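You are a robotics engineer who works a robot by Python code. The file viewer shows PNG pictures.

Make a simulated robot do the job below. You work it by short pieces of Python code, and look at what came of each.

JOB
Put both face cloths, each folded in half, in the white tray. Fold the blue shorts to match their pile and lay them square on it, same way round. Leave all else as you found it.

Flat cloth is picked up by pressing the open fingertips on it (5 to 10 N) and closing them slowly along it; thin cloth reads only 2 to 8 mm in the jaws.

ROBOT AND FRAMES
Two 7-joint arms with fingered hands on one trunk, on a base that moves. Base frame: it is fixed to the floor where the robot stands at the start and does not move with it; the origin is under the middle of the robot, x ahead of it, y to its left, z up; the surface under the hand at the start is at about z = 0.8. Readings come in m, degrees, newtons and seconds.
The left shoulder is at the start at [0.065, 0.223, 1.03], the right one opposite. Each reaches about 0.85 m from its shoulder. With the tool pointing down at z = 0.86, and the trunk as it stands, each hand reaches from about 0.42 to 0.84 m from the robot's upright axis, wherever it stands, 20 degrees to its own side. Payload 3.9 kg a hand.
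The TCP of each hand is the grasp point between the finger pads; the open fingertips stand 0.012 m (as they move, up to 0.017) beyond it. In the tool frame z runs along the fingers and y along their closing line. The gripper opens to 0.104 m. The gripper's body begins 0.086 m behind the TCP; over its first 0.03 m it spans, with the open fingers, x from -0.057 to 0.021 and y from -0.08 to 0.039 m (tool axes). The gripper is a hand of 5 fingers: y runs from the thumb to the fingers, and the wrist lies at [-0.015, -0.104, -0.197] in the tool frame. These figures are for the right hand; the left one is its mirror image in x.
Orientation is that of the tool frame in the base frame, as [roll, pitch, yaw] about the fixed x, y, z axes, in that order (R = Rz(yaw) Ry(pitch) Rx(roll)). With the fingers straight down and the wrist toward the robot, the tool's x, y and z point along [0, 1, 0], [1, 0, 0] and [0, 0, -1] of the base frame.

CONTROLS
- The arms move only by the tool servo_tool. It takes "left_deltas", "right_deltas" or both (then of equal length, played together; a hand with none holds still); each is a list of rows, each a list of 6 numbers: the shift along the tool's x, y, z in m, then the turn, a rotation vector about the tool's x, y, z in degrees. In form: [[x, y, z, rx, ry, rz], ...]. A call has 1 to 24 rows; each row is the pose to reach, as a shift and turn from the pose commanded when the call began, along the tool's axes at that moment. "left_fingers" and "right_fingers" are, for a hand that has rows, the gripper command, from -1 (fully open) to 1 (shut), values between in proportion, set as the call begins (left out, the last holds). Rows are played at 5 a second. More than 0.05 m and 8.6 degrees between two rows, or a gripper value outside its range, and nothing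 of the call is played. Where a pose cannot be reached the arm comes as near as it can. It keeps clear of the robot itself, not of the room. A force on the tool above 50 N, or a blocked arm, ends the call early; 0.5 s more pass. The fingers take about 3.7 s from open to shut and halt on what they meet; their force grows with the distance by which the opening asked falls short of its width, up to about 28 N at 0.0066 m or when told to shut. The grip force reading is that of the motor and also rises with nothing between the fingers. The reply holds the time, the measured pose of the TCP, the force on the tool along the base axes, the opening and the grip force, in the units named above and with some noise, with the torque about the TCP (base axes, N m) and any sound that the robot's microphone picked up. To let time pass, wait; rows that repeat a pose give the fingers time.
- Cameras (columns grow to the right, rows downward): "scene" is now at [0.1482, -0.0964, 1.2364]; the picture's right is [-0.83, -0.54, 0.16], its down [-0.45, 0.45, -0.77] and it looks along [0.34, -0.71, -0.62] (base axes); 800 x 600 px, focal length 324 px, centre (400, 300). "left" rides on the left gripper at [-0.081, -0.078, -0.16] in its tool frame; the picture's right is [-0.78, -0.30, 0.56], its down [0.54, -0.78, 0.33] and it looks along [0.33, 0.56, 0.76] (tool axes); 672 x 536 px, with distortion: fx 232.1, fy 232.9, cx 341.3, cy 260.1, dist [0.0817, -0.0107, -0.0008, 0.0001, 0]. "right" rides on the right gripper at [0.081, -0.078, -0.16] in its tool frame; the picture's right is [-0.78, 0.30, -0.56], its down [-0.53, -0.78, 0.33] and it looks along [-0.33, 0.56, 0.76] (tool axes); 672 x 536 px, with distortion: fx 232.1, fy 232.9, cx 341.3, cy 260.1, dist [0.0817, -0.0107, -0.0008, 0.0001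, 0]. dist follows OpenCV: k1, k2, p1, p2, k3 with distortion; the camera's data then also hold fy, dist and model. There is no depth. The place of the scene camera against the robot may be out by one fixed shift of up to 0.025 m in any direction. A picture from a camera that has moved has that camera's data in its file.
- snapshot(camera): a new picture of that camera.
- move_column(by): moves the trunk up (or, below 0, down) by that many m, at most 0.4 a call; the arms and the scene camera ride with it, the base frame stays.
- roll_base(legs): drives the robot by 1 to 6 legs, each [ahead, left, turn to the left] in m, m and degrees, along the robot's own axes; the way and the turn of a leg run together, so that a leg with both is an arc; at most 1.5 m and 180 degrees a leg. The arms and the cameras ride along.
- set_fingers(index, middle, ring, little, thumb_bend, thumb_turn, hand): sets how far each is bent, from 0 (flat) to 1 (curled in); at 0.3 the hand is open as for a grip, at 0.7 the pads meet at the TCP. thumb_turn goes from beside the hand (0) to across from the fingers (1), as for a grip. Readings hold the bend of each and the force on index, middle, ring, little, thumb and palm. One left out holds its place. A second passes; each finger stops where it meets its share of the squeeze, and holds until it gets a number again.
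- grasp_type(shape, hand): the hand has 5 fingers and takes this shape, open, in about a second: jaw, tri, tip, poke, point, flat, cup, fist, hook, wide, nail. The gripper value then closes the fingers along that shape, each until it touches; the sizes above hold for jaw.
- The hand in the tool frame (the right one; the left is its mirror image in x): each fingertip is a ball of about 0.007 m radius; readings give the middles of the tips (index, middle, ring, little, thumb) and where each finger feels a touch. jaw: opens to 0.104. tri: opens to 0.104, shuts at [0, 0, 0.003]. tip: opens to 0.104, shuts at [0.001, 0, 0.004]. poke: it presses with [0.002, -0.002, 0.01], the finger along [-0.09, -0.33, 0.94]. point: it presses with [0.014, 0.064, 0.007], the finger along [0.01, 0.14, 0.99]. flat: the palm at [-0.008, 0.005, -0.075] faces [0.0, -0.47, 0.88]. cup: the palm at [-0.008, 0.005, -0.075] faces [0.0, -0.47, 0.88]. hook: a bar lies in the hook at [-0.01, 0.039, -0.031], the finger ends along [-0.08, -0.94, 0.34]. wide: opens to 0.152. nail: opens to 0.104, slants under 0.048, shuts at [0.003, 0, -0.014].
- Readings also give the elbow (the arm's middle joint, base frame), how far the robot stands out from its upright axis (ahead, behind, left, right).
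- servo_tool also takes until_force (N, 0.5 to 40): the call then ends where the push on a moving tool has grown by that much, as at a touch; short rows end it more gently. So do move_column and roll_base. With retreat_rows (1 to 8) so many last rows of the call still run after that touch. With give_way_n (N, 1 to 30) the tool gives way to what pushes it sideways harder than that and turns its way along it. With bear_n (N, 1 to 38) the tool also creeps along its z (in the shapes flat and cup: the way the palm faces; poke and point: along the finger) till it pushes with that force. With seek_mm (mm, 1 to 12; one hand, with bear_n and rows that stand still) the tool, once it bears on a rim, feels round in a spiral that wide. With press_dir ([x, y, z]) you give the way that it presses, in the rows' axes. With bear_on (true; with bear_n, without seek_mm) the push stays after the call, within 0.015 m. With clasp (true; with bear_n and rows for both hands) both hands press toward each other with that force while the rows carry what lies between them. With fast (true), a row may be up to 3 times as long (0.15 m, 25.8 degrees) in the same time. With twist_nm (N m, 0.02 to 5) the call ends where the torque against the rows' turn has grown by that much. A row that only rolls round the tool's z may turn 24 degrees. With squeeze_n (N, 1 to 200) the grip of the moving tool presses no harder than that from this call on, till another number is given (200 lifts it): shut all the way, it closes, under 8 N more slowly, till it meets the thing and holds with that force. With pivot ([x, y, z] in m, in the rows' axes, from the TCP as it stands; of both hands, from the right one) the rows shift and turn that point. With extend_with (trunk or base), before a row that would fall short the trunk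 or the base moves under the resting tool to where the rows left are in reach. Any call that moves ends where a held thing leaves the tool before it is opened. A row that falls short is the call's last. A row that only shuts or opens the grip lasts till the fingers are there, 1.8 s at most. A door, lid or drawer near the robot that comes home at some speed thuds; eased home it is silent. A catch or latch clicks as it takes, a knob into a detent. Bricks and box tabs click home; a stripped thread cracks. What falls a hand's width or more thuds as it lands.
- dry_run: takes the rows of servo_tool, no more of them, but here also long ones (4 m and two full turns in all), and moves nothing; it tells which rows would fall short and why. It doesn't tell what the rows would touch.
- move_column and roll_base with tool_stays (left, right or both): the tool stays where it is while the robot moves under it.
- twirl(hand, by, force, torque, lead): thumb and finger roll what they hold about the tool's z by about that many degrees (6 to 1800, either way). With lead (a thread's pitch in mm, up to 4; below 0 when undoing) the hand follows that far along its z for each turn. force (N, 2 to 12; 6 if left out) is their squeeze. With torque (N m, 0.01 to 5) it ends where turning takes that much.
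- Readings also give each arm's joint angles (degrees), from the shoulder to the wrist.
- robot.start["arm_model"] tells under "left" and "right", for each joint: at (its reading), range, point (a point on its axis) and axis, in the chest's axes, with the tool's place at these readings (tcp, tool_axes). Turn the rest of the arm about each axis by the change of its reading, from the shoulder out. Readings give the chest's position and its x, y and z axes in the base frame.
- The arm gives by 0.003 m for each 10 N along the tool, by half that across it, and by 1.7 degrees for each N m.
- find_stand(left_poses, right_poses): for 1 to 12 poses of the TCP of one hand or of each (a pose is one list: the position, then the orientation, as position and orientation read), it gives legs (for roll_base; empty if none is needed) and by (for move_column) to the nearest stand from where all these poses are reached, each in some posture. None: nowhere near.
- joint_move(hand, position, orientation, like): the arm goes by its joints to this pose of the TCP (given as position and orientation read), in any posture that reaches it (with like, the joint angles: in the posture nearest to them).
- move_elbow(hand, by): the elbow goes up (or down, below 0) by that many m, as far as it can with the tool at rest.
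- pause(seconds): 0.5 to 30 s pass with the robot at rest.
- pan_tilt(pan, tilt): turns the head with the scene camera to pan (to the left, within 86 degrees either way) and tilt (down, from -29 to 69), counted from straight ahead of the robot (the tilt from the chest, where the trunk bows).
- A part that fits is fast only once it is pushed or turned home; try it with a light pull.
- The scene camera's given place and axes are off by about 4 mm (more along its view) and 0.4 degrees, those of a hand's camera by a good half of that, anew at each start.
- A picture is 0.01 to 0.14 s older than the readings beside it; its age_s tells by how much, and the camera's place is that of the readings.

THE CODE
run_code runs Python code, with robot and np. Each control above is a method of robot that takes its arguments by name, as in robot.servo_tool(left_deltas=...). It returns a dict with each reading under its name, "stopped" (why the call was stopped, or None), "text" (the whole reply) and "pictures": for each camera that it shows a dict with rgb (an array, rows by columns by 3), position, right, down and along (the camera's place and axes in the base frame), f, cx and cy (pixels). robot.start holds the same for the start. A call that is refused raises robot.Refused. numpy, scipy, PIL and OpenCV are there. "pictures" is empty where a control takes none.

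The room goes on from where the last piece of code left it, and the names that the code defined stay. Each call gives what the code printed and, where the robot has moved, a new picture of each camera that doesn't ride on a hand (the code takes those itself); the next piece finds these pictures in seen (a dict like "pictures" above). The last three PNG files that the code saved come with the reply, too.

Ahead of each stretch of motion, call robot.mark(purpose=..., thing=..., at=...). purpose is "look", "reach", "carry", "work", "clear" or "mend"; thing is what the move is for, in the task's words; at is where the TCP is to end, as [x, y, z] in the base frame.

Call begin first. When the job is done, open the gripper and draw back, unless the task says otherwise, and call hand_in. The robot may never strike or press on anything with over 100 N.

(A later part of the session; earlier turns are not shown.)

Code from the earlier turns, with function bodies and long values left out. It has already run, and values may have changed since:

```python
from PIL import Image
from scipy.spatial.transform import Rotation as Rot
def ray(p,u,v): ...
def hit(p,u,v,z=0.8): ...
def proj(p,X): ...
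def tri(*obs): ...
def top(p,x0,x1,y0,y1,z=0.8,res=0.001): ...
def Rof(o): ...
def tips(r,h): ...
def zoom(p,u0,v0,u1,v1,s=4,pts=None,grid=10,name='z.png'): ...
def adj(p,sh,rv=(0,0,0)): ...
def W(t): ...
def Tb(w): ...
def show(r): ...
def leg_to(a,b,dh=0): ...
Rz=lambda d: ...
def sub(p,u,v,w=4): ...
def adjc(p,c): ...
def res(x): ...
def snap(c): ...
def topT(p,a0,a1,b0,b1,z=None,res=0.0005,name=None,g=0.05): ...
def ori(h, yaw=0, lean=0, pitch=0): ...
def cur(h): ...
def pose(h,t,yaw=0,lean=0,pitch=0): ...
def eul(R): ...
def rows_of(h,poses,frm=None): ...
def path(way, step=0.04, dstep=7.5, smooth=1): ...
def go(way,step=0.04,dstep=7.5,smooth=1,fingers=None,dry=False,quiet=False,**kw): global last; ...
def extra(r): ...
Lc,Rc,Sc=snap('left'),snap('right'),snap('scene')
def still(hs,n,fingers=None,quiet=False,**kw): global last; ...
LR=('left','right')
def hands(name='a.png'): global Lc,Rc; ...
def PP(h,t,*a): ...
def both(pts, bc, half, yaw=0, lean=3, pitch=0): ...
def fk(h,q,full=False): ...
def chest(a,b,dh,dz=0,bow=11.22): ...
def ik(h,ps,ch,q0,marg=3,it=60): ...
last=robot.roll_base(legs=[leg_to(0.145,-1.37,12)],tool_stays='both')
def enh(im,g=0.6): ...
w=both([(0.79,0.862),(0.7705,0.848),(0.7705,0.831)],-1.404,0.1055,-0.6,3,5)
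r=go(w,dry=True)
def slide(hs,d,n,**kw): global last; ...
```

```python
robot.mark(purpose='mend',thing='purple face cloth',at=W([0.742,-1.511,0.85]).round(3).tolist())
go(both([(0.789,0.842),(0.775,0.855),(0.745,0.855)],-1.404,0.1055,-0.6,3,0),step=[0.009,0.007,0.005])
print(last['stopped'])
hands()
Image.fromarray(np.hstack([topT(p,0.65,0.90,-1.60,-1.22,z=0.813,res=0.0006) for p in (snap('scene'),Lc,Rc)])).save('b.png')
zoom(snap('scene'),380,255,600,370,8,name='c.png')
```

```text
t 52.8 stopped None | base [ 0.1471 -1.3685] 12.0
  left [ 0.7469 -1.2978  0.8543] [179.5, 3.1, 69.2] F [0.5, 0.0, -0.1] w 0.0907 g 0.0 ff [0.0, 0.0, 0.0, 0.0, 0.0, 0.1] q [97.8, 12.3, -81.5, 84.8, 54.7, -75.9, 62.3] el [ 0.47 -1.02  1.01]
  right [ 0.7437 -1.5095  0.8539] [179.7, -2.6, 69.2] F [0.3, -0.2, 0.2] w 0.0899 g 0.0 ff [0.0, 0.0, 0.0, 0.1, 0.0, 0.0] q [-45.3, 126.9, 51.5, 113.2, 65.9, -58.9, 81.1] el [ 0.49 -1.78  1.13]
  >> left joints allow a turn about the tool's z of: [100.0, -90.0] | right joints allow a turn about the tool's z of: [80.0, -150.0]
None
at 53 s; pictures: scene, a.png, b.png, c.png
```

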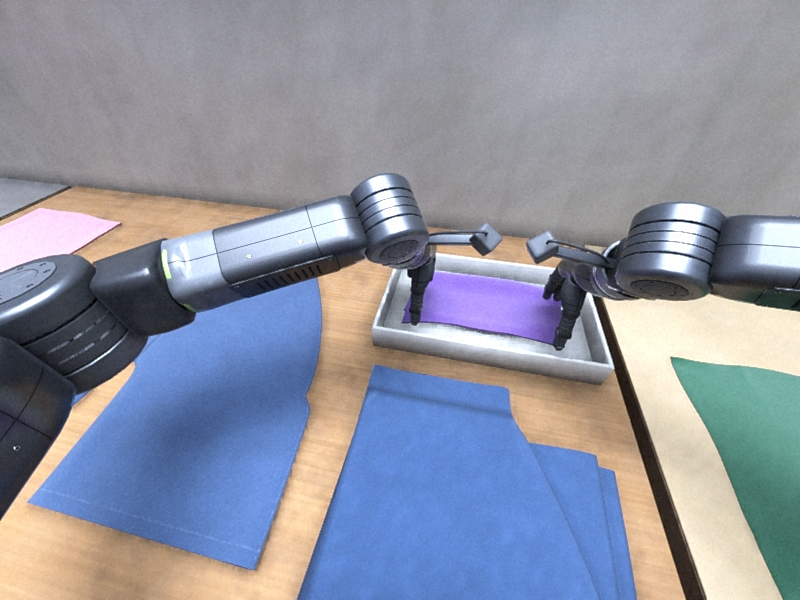

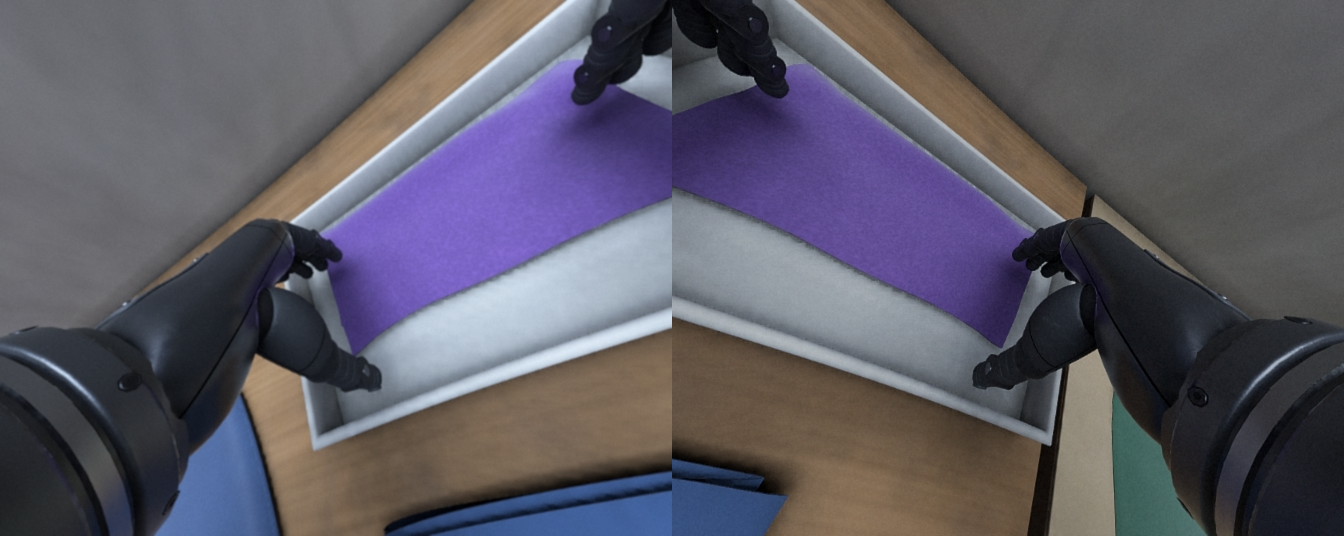

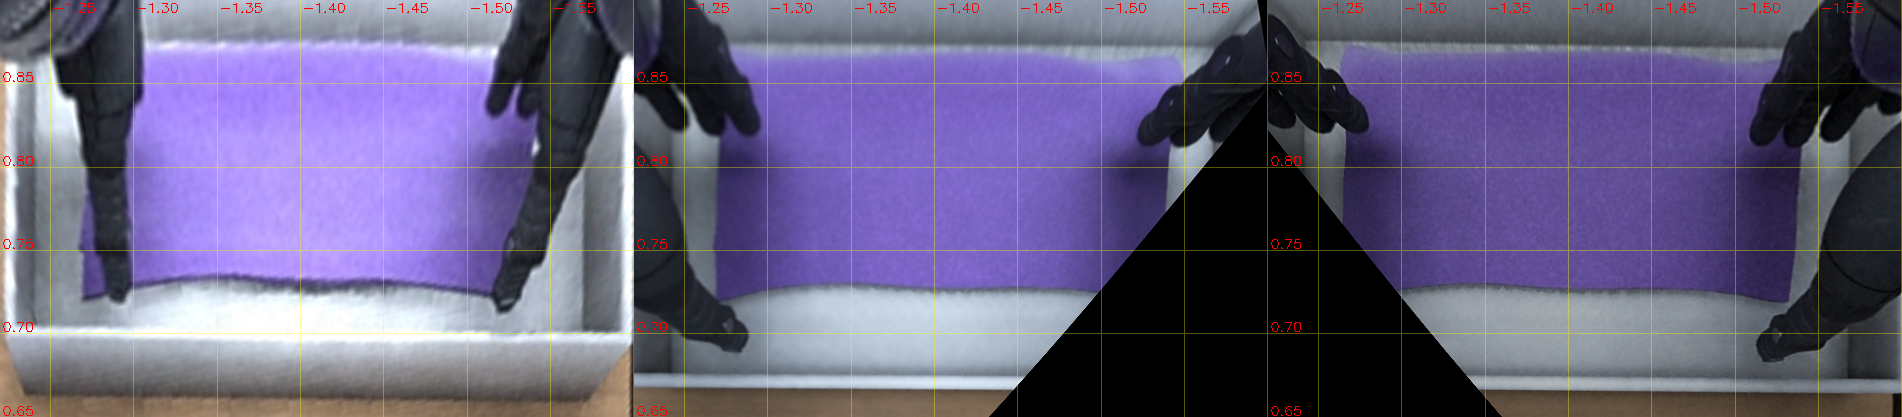

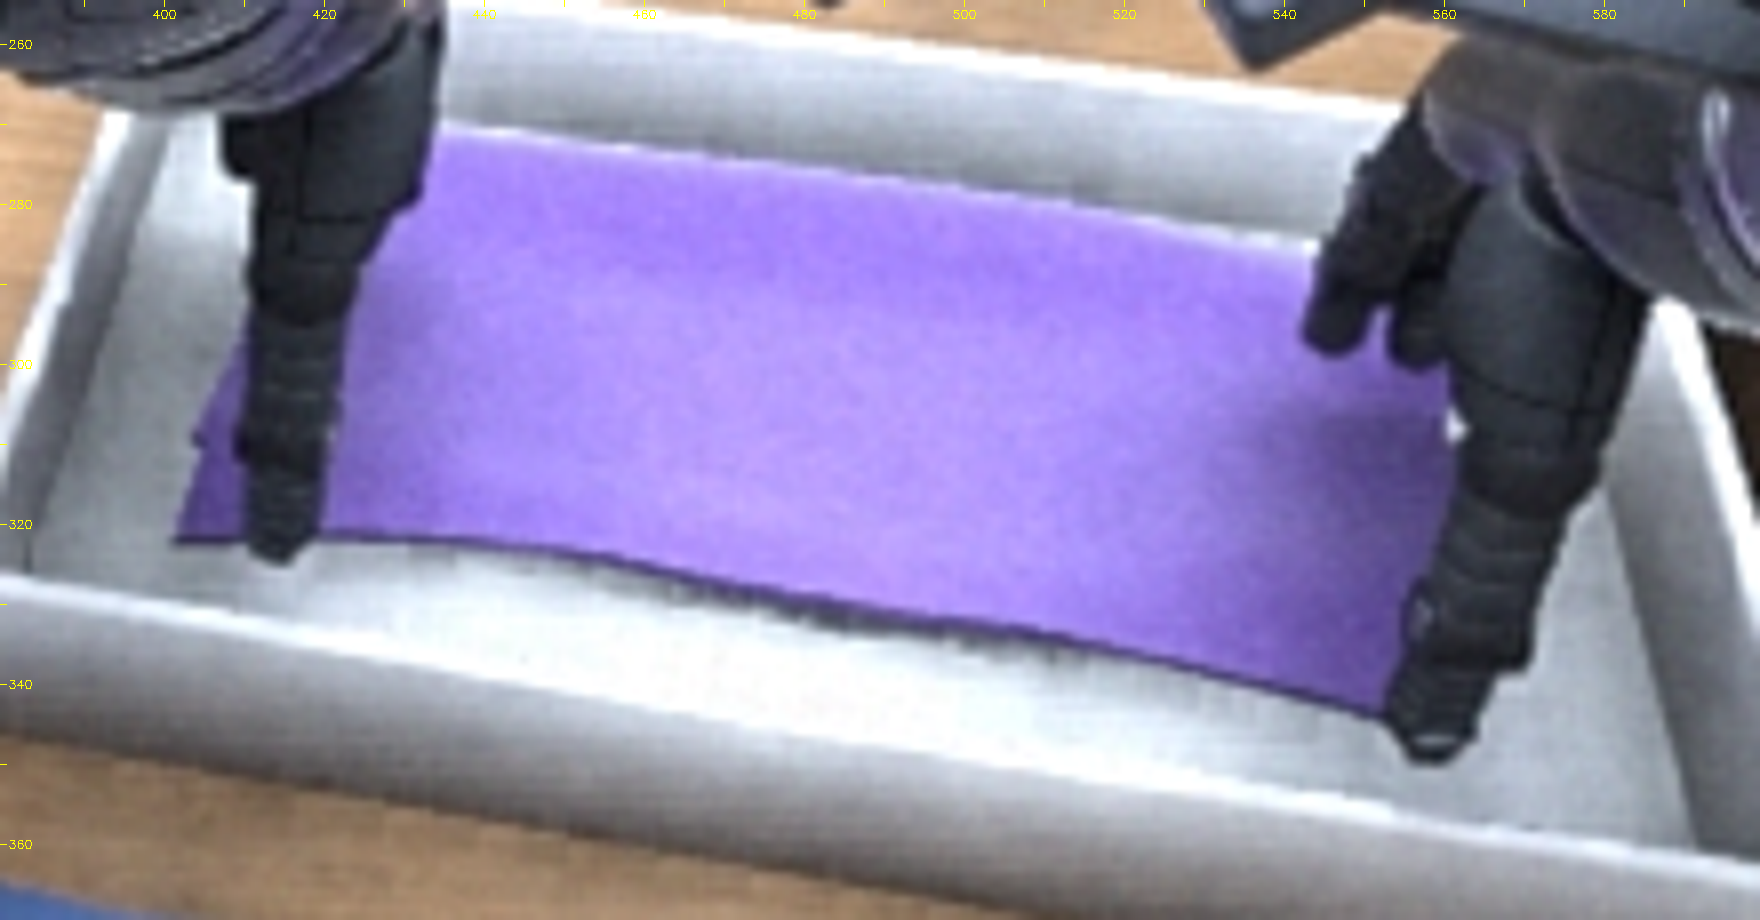

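```python
robot.mark(purpose='mend',thing='purple face cloth',at=W([0.743,-1.51,0.824]).round(3).tolist())
w=both([(0.7445,0.845),(0.7445,0.829)],-1.403,0.107,-0.8,3,8)
go(w,step=[0.0015,0.004],dstep=1.2,fingers={'left':0.58,'right':0.58})
still(LR,5,bear_n=6)
for h in LR: print(Tb(tips(last,h)).round(4))
hands()
```

```text
t 55.4 stopped None | base [ 0.1471 -1.3685] 12.0
  left [ 0.7455 -1.2966  0.8298] [172.1, 2.9, 68.5] F [0.4, 0.0, 0.2] w 0.0218 g 0.0 ff [0.0, 0.0, 0.0, 0.0, 0.0, 0.1] q [94.7, 15.2, -85.0, 91.9, 43.5, -71.8, 69.6] el [ 0.46 -1.01  0.99]
  right [ 0.7434 -1.5099  0.8295] [171.9, -3.1, 69.2] F [0.3, 0.0, 0.3] w 0.0207 g 0.1 ff [0.1, 0.0, 0.0, 0.1, 0.1, 0.0] q [-50.3, 124.6, 51.0, 119.1, 47.7, -59.4, 93.4] el [ 0.49 -1.79  1.11]
  >> left joints allow a turn about the tool's z of: [120.0, -110.0] | right joints allow a turn about the tool's z of: [90.0, -40.0]
t 56.5 stopped None | base [ 0.1471 -1.3685] 12.0
  left [ 0.7463 -1.2969  0.8225] [172.0, 3.0, 68.5] F [-0.5, 0.9, 5.1] w 0.0218 g 0.2 ff [0.0, 0.0, 0.1, 0.0, 0.1, 0.0] q [93.8, 15.0, -85.3, 91.1, 42.7, -71.0, 69.6] el [ 0.46 -1.01  0.99]
  right [ 0.7439 -1.5089  0.8226] [171.7, -3.2, 69.3] F [-1.2, -0.3, 5.2] w 0.0215 g 0.1 ff [0.1, 0.0, 0.0, 0.1, 0.1, 0.0] q [-51.5, 125.1, 50.7, 118.5, 46.3, -58.7, 94.4] el [ 0.49 -1.79  1.11]
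  >> left_mean force: [0.0, 0.47, 1.4] | right_mean force: [-0.21, -0.24, 1.51] | left joints allow a turn about the tool's z of: [120.0, -100.0] | right joints allow a turn about the tool's z of: [90.0, -40.0]
[[ 0.7648 -1.3033  0.8209]
 [ 0.7648 -1.2868  0.8202]
 [ 0.7646 -1.2697  0.8233]
 [ 0.7663 -1.254   0.8353]
 [ 0.7277 -1.2974  0.8166]]
[[ 0.7613 -1.5032  0.8209]
 [ 0.7631 -1.5204  0.821 ]
 [ 0.7629 -1.5363  0.824 ]
 [ 0.7622 -1.5529  0.836 ]
 [ 0.7258 -1.508   0.8175]]
at 57 s; pictures: scene, a.png
```

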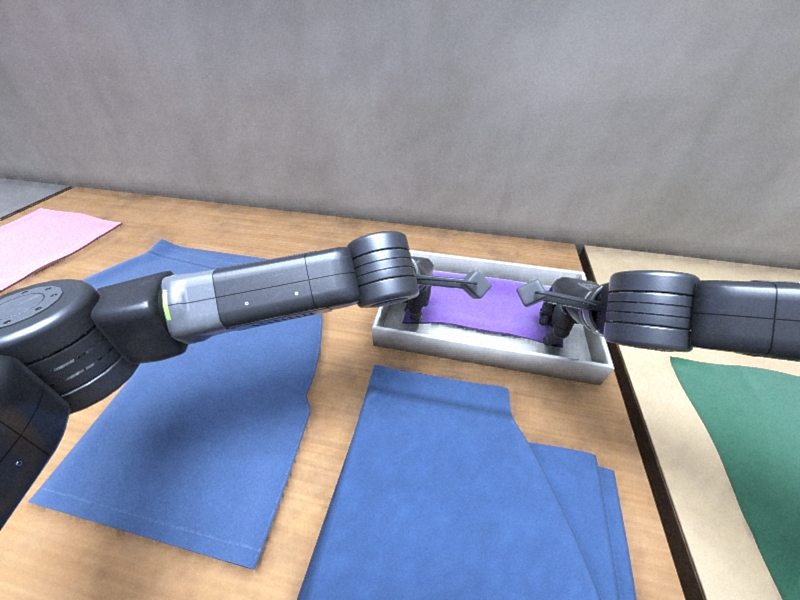

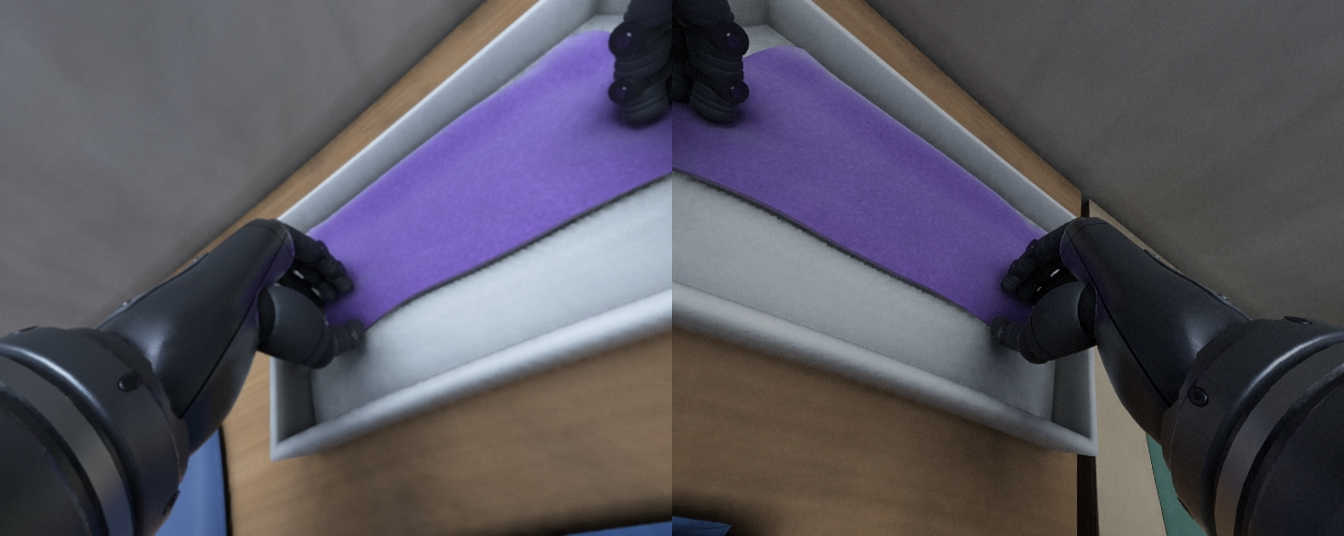

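```python
still(LR,4,fingers={'left':1,'right':1},bear_n=6)
hands('h.png')
go(both([(0.752,0.84),(0.775,0.865)],-1.403,0.107,-0.8,3,8),step=[0.007,0.01],smooth=0)
hands(); zoom(snap('scene'),380,235,600,370,8,name='c.png')
```

```text
t 59.1 stopped None | base [ 0.1471 -1.3685] 12.0
  left [ 0.7474 -1.2978  0.822 ] [171.8, 3.0, 68.5] F [0.9, -0.7, 6.6] w 0.0 g 28.0 ff [0.0, 0.0, 0.1, 0.0, 0.0, 0.1] q [93.7, 14.8, -85.3, 91.0, 42.5, -70.9, 69.6] el [ 0.46 -1.01  0.99]
  right [ 0.7444 -1.5094  0.8221] [171.6, -3.1, 69.2] F [-0.9, -0.6, 6.5] w 0.0 g 28.1 ff [0.0, 0.1, 0.0, 0.0, 0.0, 0.0] q [-51.6, 125.1, 50.7, 118.5, 46.1, -58.8, 94.5] el [ 0.49 -1.79  1.11]
  >> left_mean force: [0.59, -1.07, 5.17] | right_mean force: [-0.54, 0.36, 6.37] | left joints allow a turn about the tool's z of: [120.0, -100.0] | right joints allow a turn about the tool's z of: [90.0, -40.0]
t 61.0 stopped None | base [ 0.1471 -1.3685] 12.0
  left [ 0.776  -1.2959  0.8617] [172.3, 2.9, 68.5] F [0.1, 0.1, 0.3] w 0.0 g 2.5 ff [0.0, 0.0, 0.1, 0.0, 0.0, 0.1] q [97.3, 12.2, -82.0, 83.6, 47.9, -71.0, 63.0] el [ 0.47 -1.02  1.01]
  right [ 0.7744 -1.5096  0.8621] [172.3, -3.1, 69.7] F [0.3, 0.2, 0.0] w 0.0 g 2.9 ff [0.1, 0.0, 0.1, 0.0, 0.1, 0.0] q [-46.8, 127.1, 51.7, 111.9, 56.6, -56.5, 85.2] el [ 0.49 -1.78  1.13]
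  >> left joints allow a turn about the tool's z of: [100.0, -90.0] | right joints allow a turn about the tool's z of: [80.0, -40.0]
at 61 s; pictures: scene, h.png, a.png, c.png
```

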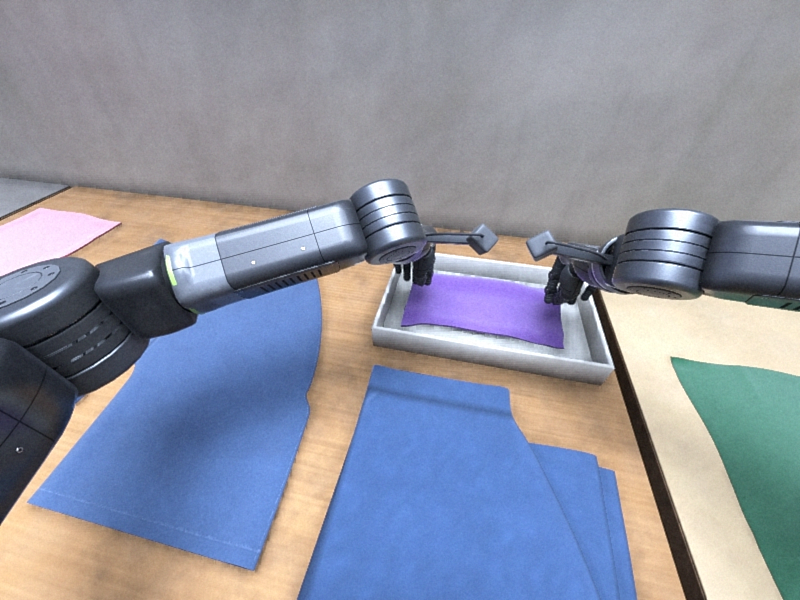

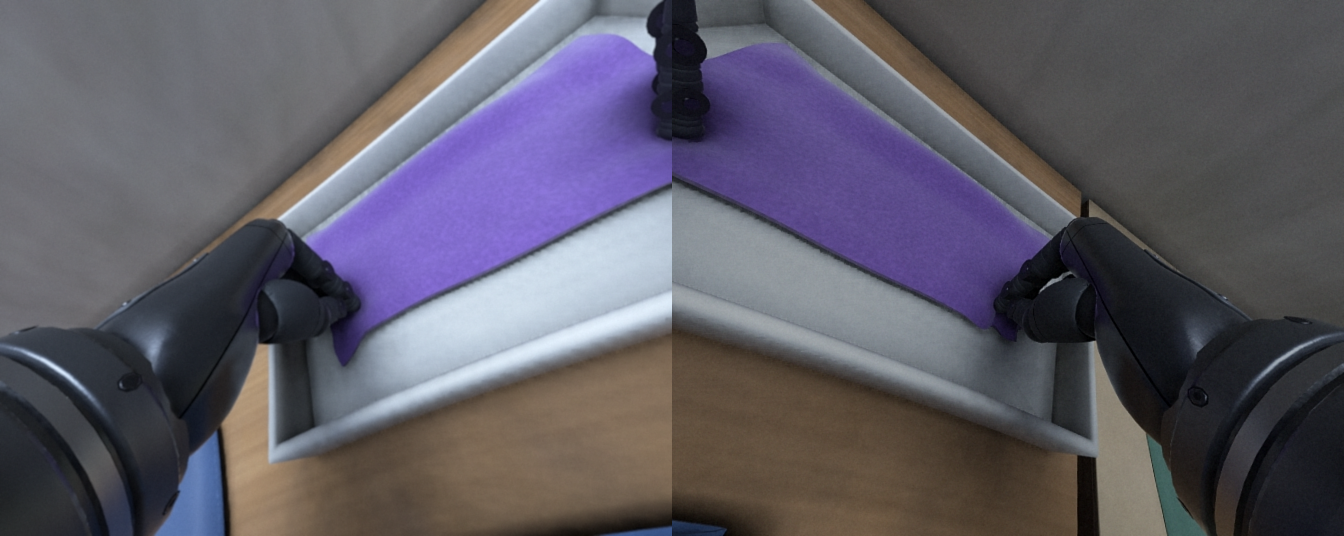

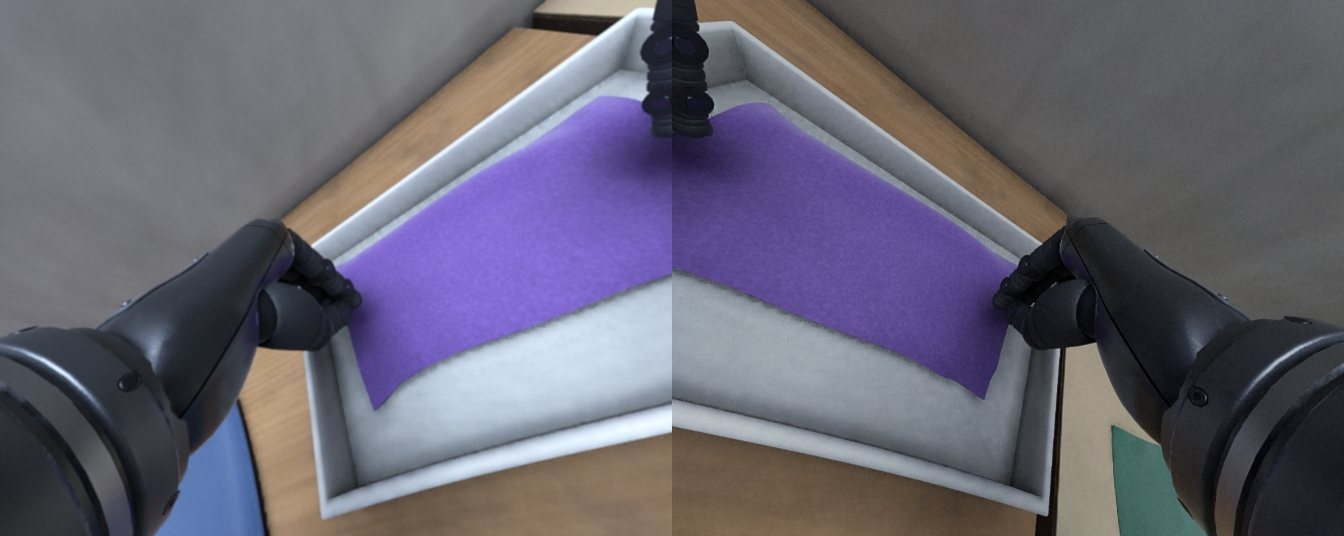

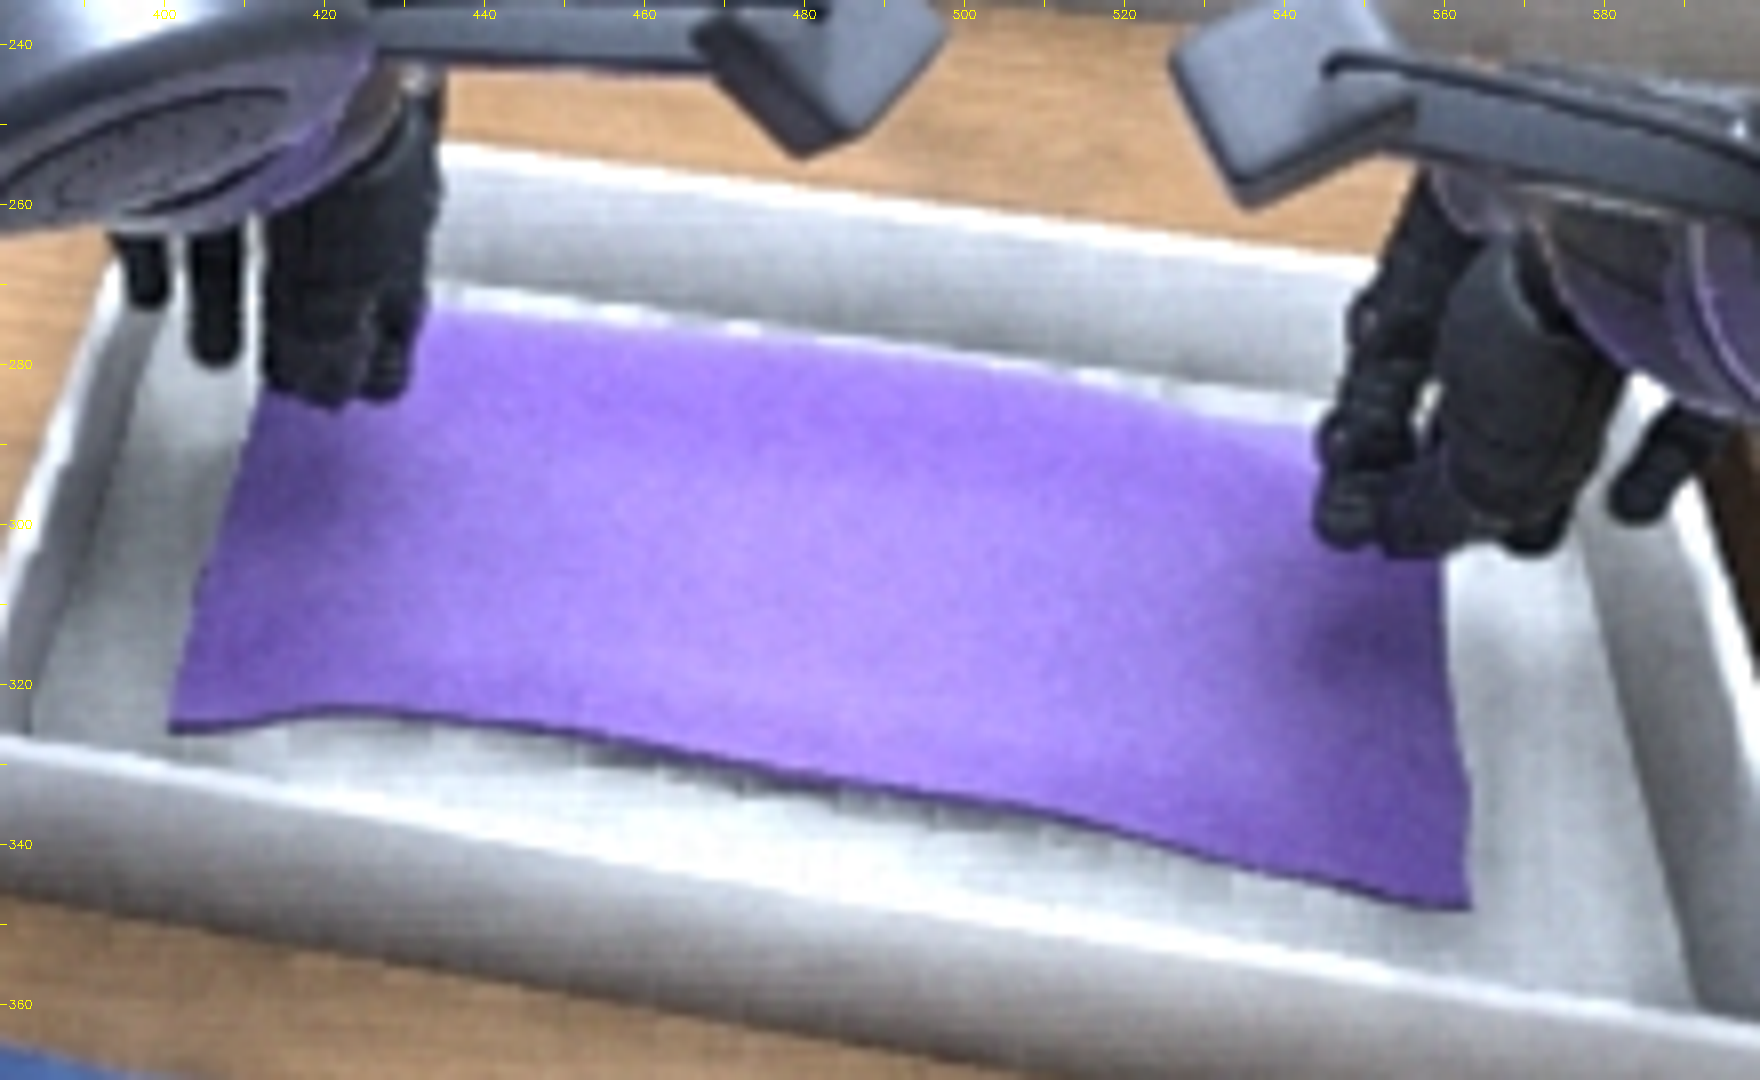

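```python
hh=np.array(Image.open('h.png'))
zoom(enh(hh[:,:672]),250,220,470,400,6,name='a.png'); zoom(enh(hh),600,0,760,220,6,name='b.png')
Image.fromarray(np.hstack([enh(topT(p,0.68,0.89,-1.57,-1.24,z=0.813,res=0.0005)) for p in (snap('scene'),Lc,Rc)])).save('c.png')
for h in LR: print(last[h+'_fingertips'],last[h+'_bend'])
```

```text
[[-0.0081, 0.0028, 0.004], [0.0117, 0.0016, 0.0043], [0.0278, 0.0027, 0.0001], [0.0426, 0.0063, -0.0123], [0.0015, -0.0008, 0.0011]] [0.7, 0.71, 0.71, 0.71, 0.73, 1.0]
[[0.0073, -0.0008, 0.0032], [-0.0113, 0.0052, 0.0048], [-0.0269, 0.0037, 0.0003], [-0.0431, 0.005, -0.012], [-0.0038, 0.0, -0.0004]] [0.72, 0.7, 0.71, 0.71, 0.73, 1.0]
at 61 s; pictures: a.png, b.png, c.png
```

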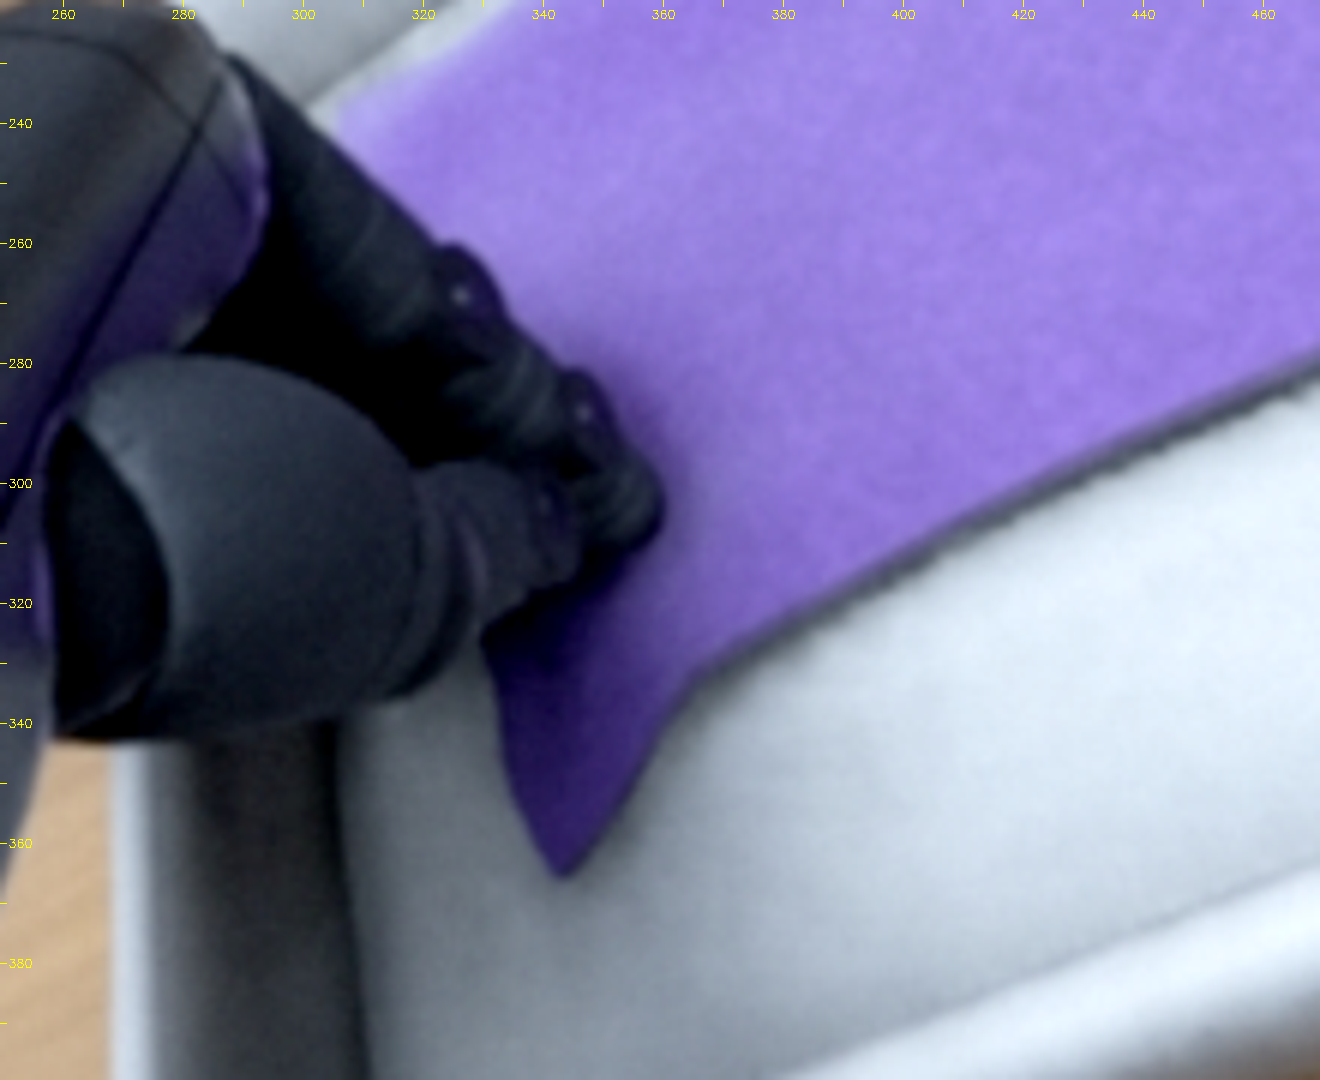

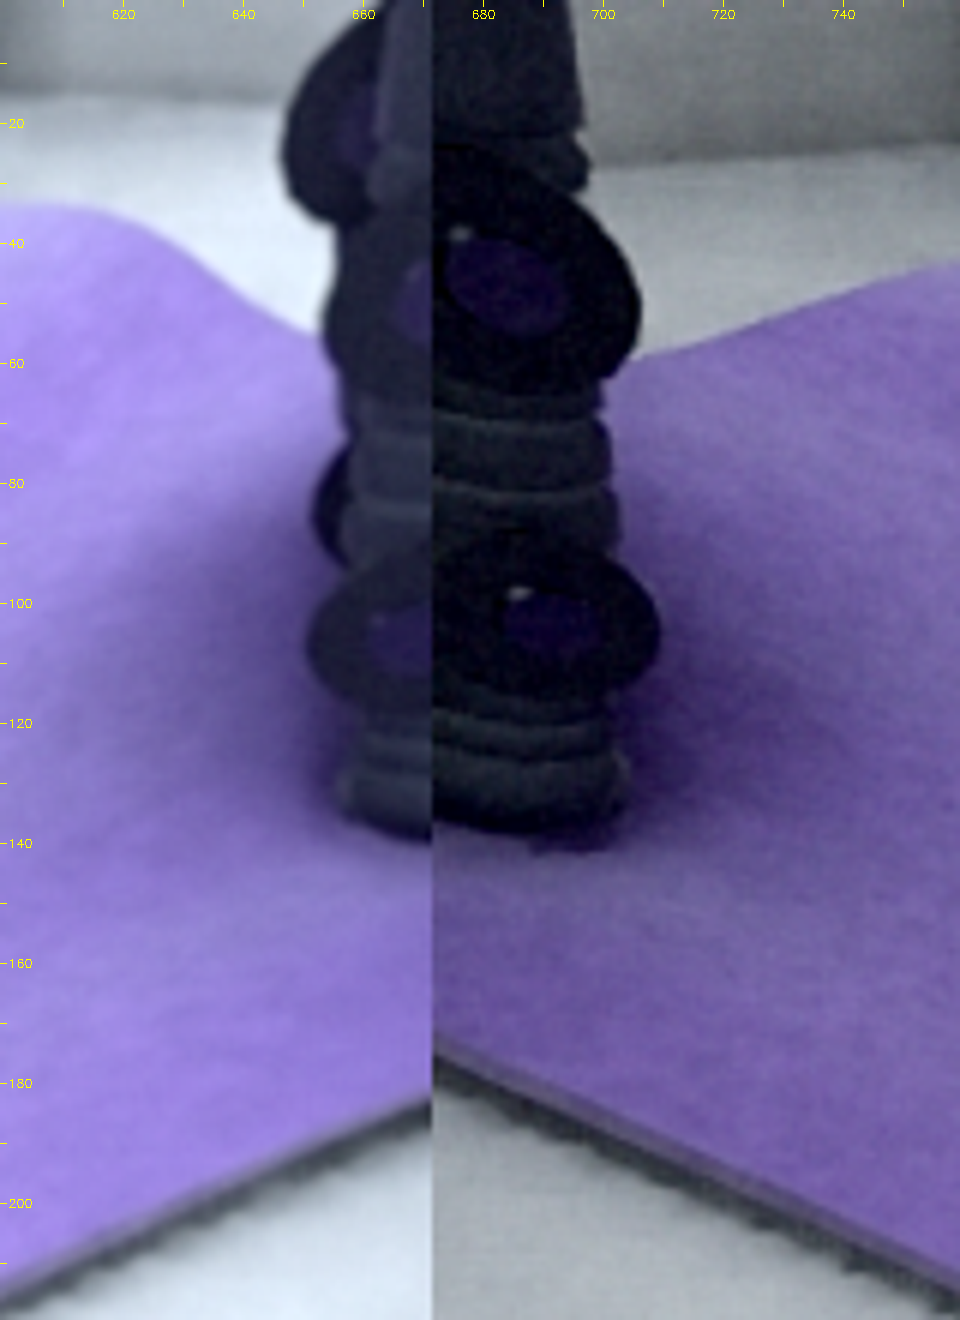

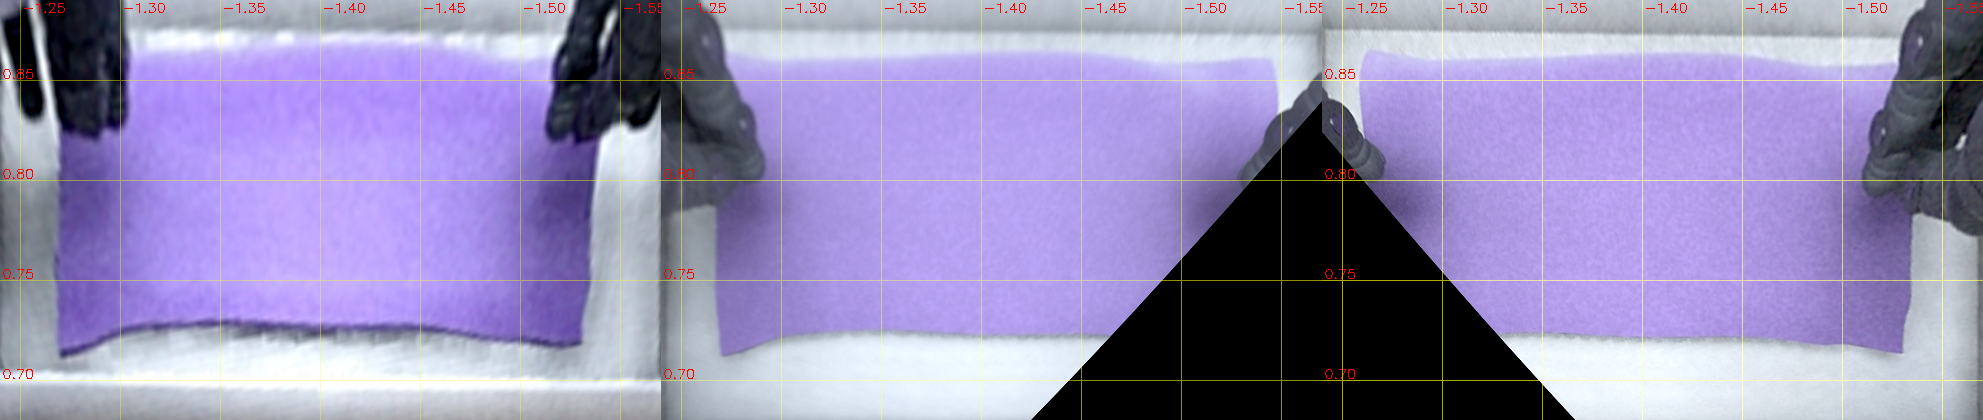

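```python
robot.mark(purpose='mend',thing='purple face cloth',at=W([0.743,-1.511,0.823]).round(3).tolist())
def pair(aL,aR,z,pitch,bL=-1.295,bR=-1.510,lean=3):
    return pose('left',[aL,bL,z],-0.8,lean,pitch),pose('right',[aR,bR,z],-0.8,lean,pitch)
def ways(*prs): return {'left':[p[0] for p in prs],'right':[p[1] for p in prs]}
go(ways(pair(0.7465,0.7425,0.842,8),pair(0.7465,0.7425,0.826,8)),step=[0.007,0.005],fingers={'left':0.39,'right':0.39})
still(LR,4,bear_n=7)
for h in LR: print(Tb(tips(last,h)).round(4)[[0,1,4]])
def tipturn(hs,deg,n,dz=0,**kw):
    global last
    a={}
    for h in hs:
        p,R=cur(h); ax=W([0,-1,0])
        a[h+'_deltas']=rows_of(h,[(p+[0,0,dz*(i+1)/n],Rot.from_rotvec(ax*np.radians(deg*(i+1)/n)).as_matrix()@R) for i in range(n)])
    last=robot.servo_tool(**a,**kw); show(last); extra(last)
tipturn(LR,5,4,left_fingers=0.75,right_fingers=0.75)
for h in LR: print(Tb(tips(last,h)).round(4)[[0,1,4]])
hands(); zoom(enh(np.hstack([Lc['rgb'][200:400,260:520],Rc['rgb'][200:400,160:420]])),0,0,520,200,3,grid=0,name='b.png')
```

```text
t 63.5 stopped None | base [ 0.1471 -1.3685] 12.0
  left [ 0.7469 -1.2946  0.8258] [172.2, 2.9, 68.5] F [0.3, 0.4, 0.0] w 0.034 g 6.2 ff [0.0, 0.0, 0.0, 0.0, 0.0, 0.1] q [94.1, 15.3, -84.6, 91.5, 43.3, -71.7, 69.0] el [ 0.46 -1.01  0.99]
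  right [ 0.7416 -1.5101  0.8254] [172.4, -3.1, 69.2] F [0.0, -0.3, 0.6] w 0.03 g 0.1 ff [0.1, 0.0, 0.1, 0.1, 0.1, 0.0] q [-49.6, 125.1, 49.7, 119.1, 48.0, -58.7, 94.0] el [ 0.49 -1.79  1.12]
  >> left joints allow a turn about the tool's z of: [120.0, -110.0] | right joints allow a turn about the tool's z of: [90.0, -40.0]
t 64.6 stopped stopped in row 3 (left hand): the held thing left the tool; the commanded pose is now the measured one | base [ 0.1471 -1.3685] 12.0
  left [ 0.7472 -1.2945  0.8236] [172.2, 3.0, 68.6] F [1.0, -0.1, 2.5] w 0.0311 g 0.0 ff [0.0, 0.0, 0.0, 0.0, 0.0, 0.1] q [93.8, 15.2, -84.6, 91.4, 43.0, -71.6, 69.0] el [ 0.46 -1.01  0.99]
  right [ 0.7426 -1.5095  0.8229] [172.4, -3.1, 69.2] F [-0.2, 0.0, 2.1] w 0.03 g 0.0 ff [0.0, 0.0, 0.1, 0.0, 0.0, 0.0] q [-50.0, 125.3, 49.6, 118.8, 47.6, -58.5, 94.3] el [ 0.49 -1.79  1.11]
  >> left_mean force: [0.33, 0.23, 0.16] | right_mean force: [-0.05, -0.27, 0.77] | left joints allow a turn about the tool's z of: [120.0, -110.0] | right joints allow a turn about the tool's z of: [90.0, -40.0] | stopped in row 3 (left hand): the held thing left the tool; the commanded pose is now the measured one
[[ 0.7697 -1.3009  0.8227]
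 [ 0.7703 -1.2827  0.8232]
 [ 0.7262 -1.2941  0.8174]]
[[ 0.7661 -1.5036  0.8229]
 [ 0.7661 -1.5205  0.8212]
 [ 0.7204 -1.5087  0.817 ]]
t 65.9 stopped None | base [ 0.1471 -1.3685] 12.0
  left [ 0.7461 -1.2943  0.823 ] [167.3, 3.0, 68.3] F [0.3, 0.1, 1.3] w 0.0129 g 8.4 ff [0.0, 0.0, 0.0, 0.1, 0.1, 0.1] q [92.1, 16.7, -85.6, 94.9, 36.0, -70.5, 72.9] el [ 0.46 -1.    0.98]
  right [ 0.7427 -1.5089  0.8237] [167.4, -3.2, 69.5] F [0.8, 0.7, 2.7] w 0.01 g 5.7 ff [0.0, 0.0, 0.0, 0.1, 0.1, 0.0] q [-51.2, 124.8, 48.5, 121.6, 38.4, -59.9, 100.4] el [ 0.49 -1.79  1.11]
  >> left joints allow a turn about the tool's z of: [130.0, -120.0] | right joints allow a turn about the tool's z of: [100.0, -60.0]
[[ 0.7592 -1.3009  0.8232]
 [ 0.7609 -1.2847  0.823 ]
 [ 0.7408 -1.2954  0.821 ]]
[[ 0.7532 -1.5024  0.8222]
 [ 0.7552 -1.5192  0.8228]
 [ 0.7337 -1.5079  0.8202]]
at 66 s; pictures: scene, a.png, b.png
```

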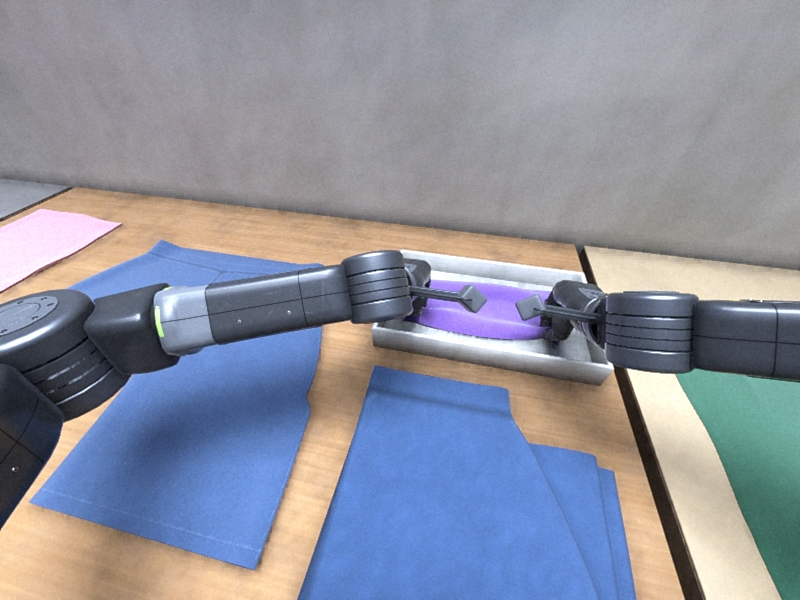

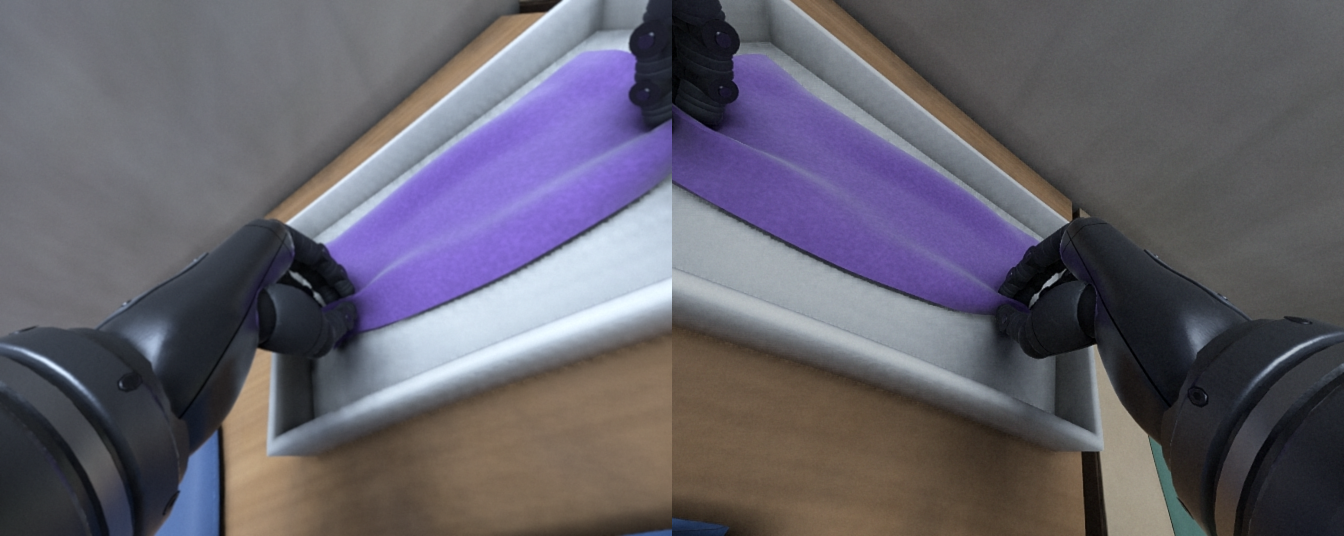

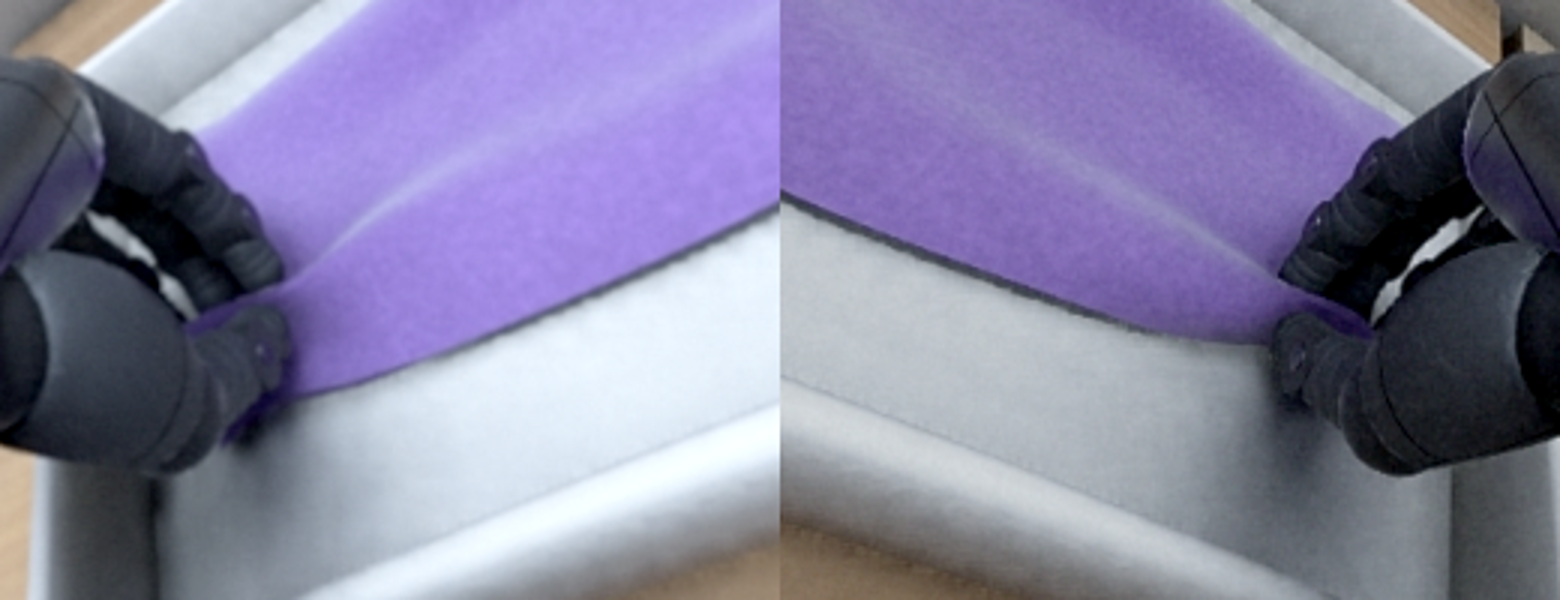

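```python
still(LR,1,fingers={'left':1,'right':1})
go(ways(pair(0.750,0.7465,0.838,11),pair(0.772,0.7685,0.868,6)),step=[0.006,0.009],smooth=0)
hands(); zoom(snap('scene'),380,235,600,370,8,name='c.png')
for h in LR: print(last[h+'_fingertips'])
```

```text
t 66.9 stopped None | base [ 0.1471 -1.3685] 12.0
  left [ 0.7464 -1.2943  0.8233] [167.4, 3.0, 68.3] F [0.4, 0.4, 2.1] w 0.007 g 28.4 ff [0.0, 0.1, 0.0, 0.1, 0.0, 0.0] q [92.2, 16.6, -85.6, 94.9, 36.1, -70.5, 72.9] el [ 0.46 -1.    0.98]
  right [ 0.7427 -1.5097  0.8239] [167.4, -3.2, 69.5] F [0.8, 0.1, 2.0] w 0.0044 g 28.6 ff [0.0, 0.0, 0.0, 0.0, 0.1, 0.1] q [-51.1, 124.6, 48.5, 121.6, 38.5, -59.9, 100.2] el [ 0.49 -1.79  1.11]
  >> left_mean force: [0.5, -0.23, 1.79] | right_mean force: [0.98, 0.89, 2.62] | left joints allow a turn about the tool's z of: [130.0, -120.0] | right joints allow a turn about the tool's z of: [100.0, -60.0]
t 68.7 stopped None | base [ 0.1471 -1.3685] 12.0
  left [ 0.7722 -1.296   0.8675] [173.9, 2.7, 68.4] F [-0.1, -0.1, 0.0] w 0.0056 g 28.1 ff [0.1, 0.1, 0.1, 0.1, 0.1, 0.1] q [97.6, 11.8, -80.9, 82.9, 49.8, -72.7, 61.4] el [ 0.47 -1.02  1.01]
  right [ 0.7682 -1.5095  0.8673] [173.9, -2.8, 69.3] F [0.2, 0.1, 0.0] w 0.0015 g 28.0 ff [0.0, 0.0, 0.0, 0.1, 0.1, 0.0] q [-44.3, 128.1, 49.7, 112.0, 60.0, -56.5, 84.7] el [ 0.49 -1.78  1.14]
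  >> left joints allow a turn about the tool's z of: [100.0, -90.0] | right joints allow a turn about the tool's z of: [80.0, -40.0]
[[-0.0029, 0.0131, 0.0034], [0.0118, 0.0102, 0.0029], [0.0287, 0.0054, -0.0003], [0.0428, 0.0083, -0.0121], [0.0005, -0.0045, 0.001]]
[[0.008, 0.0073, 0.0054], [-0.0105, 0.007, 0.0035], [-0.0278, 0.0022, 0.0005], [-0.0432, 0.0034, -0.0132], [0.0021, -0.0068, 0.002]]
at 69 s; pictures: scene, a.png, c.png
```

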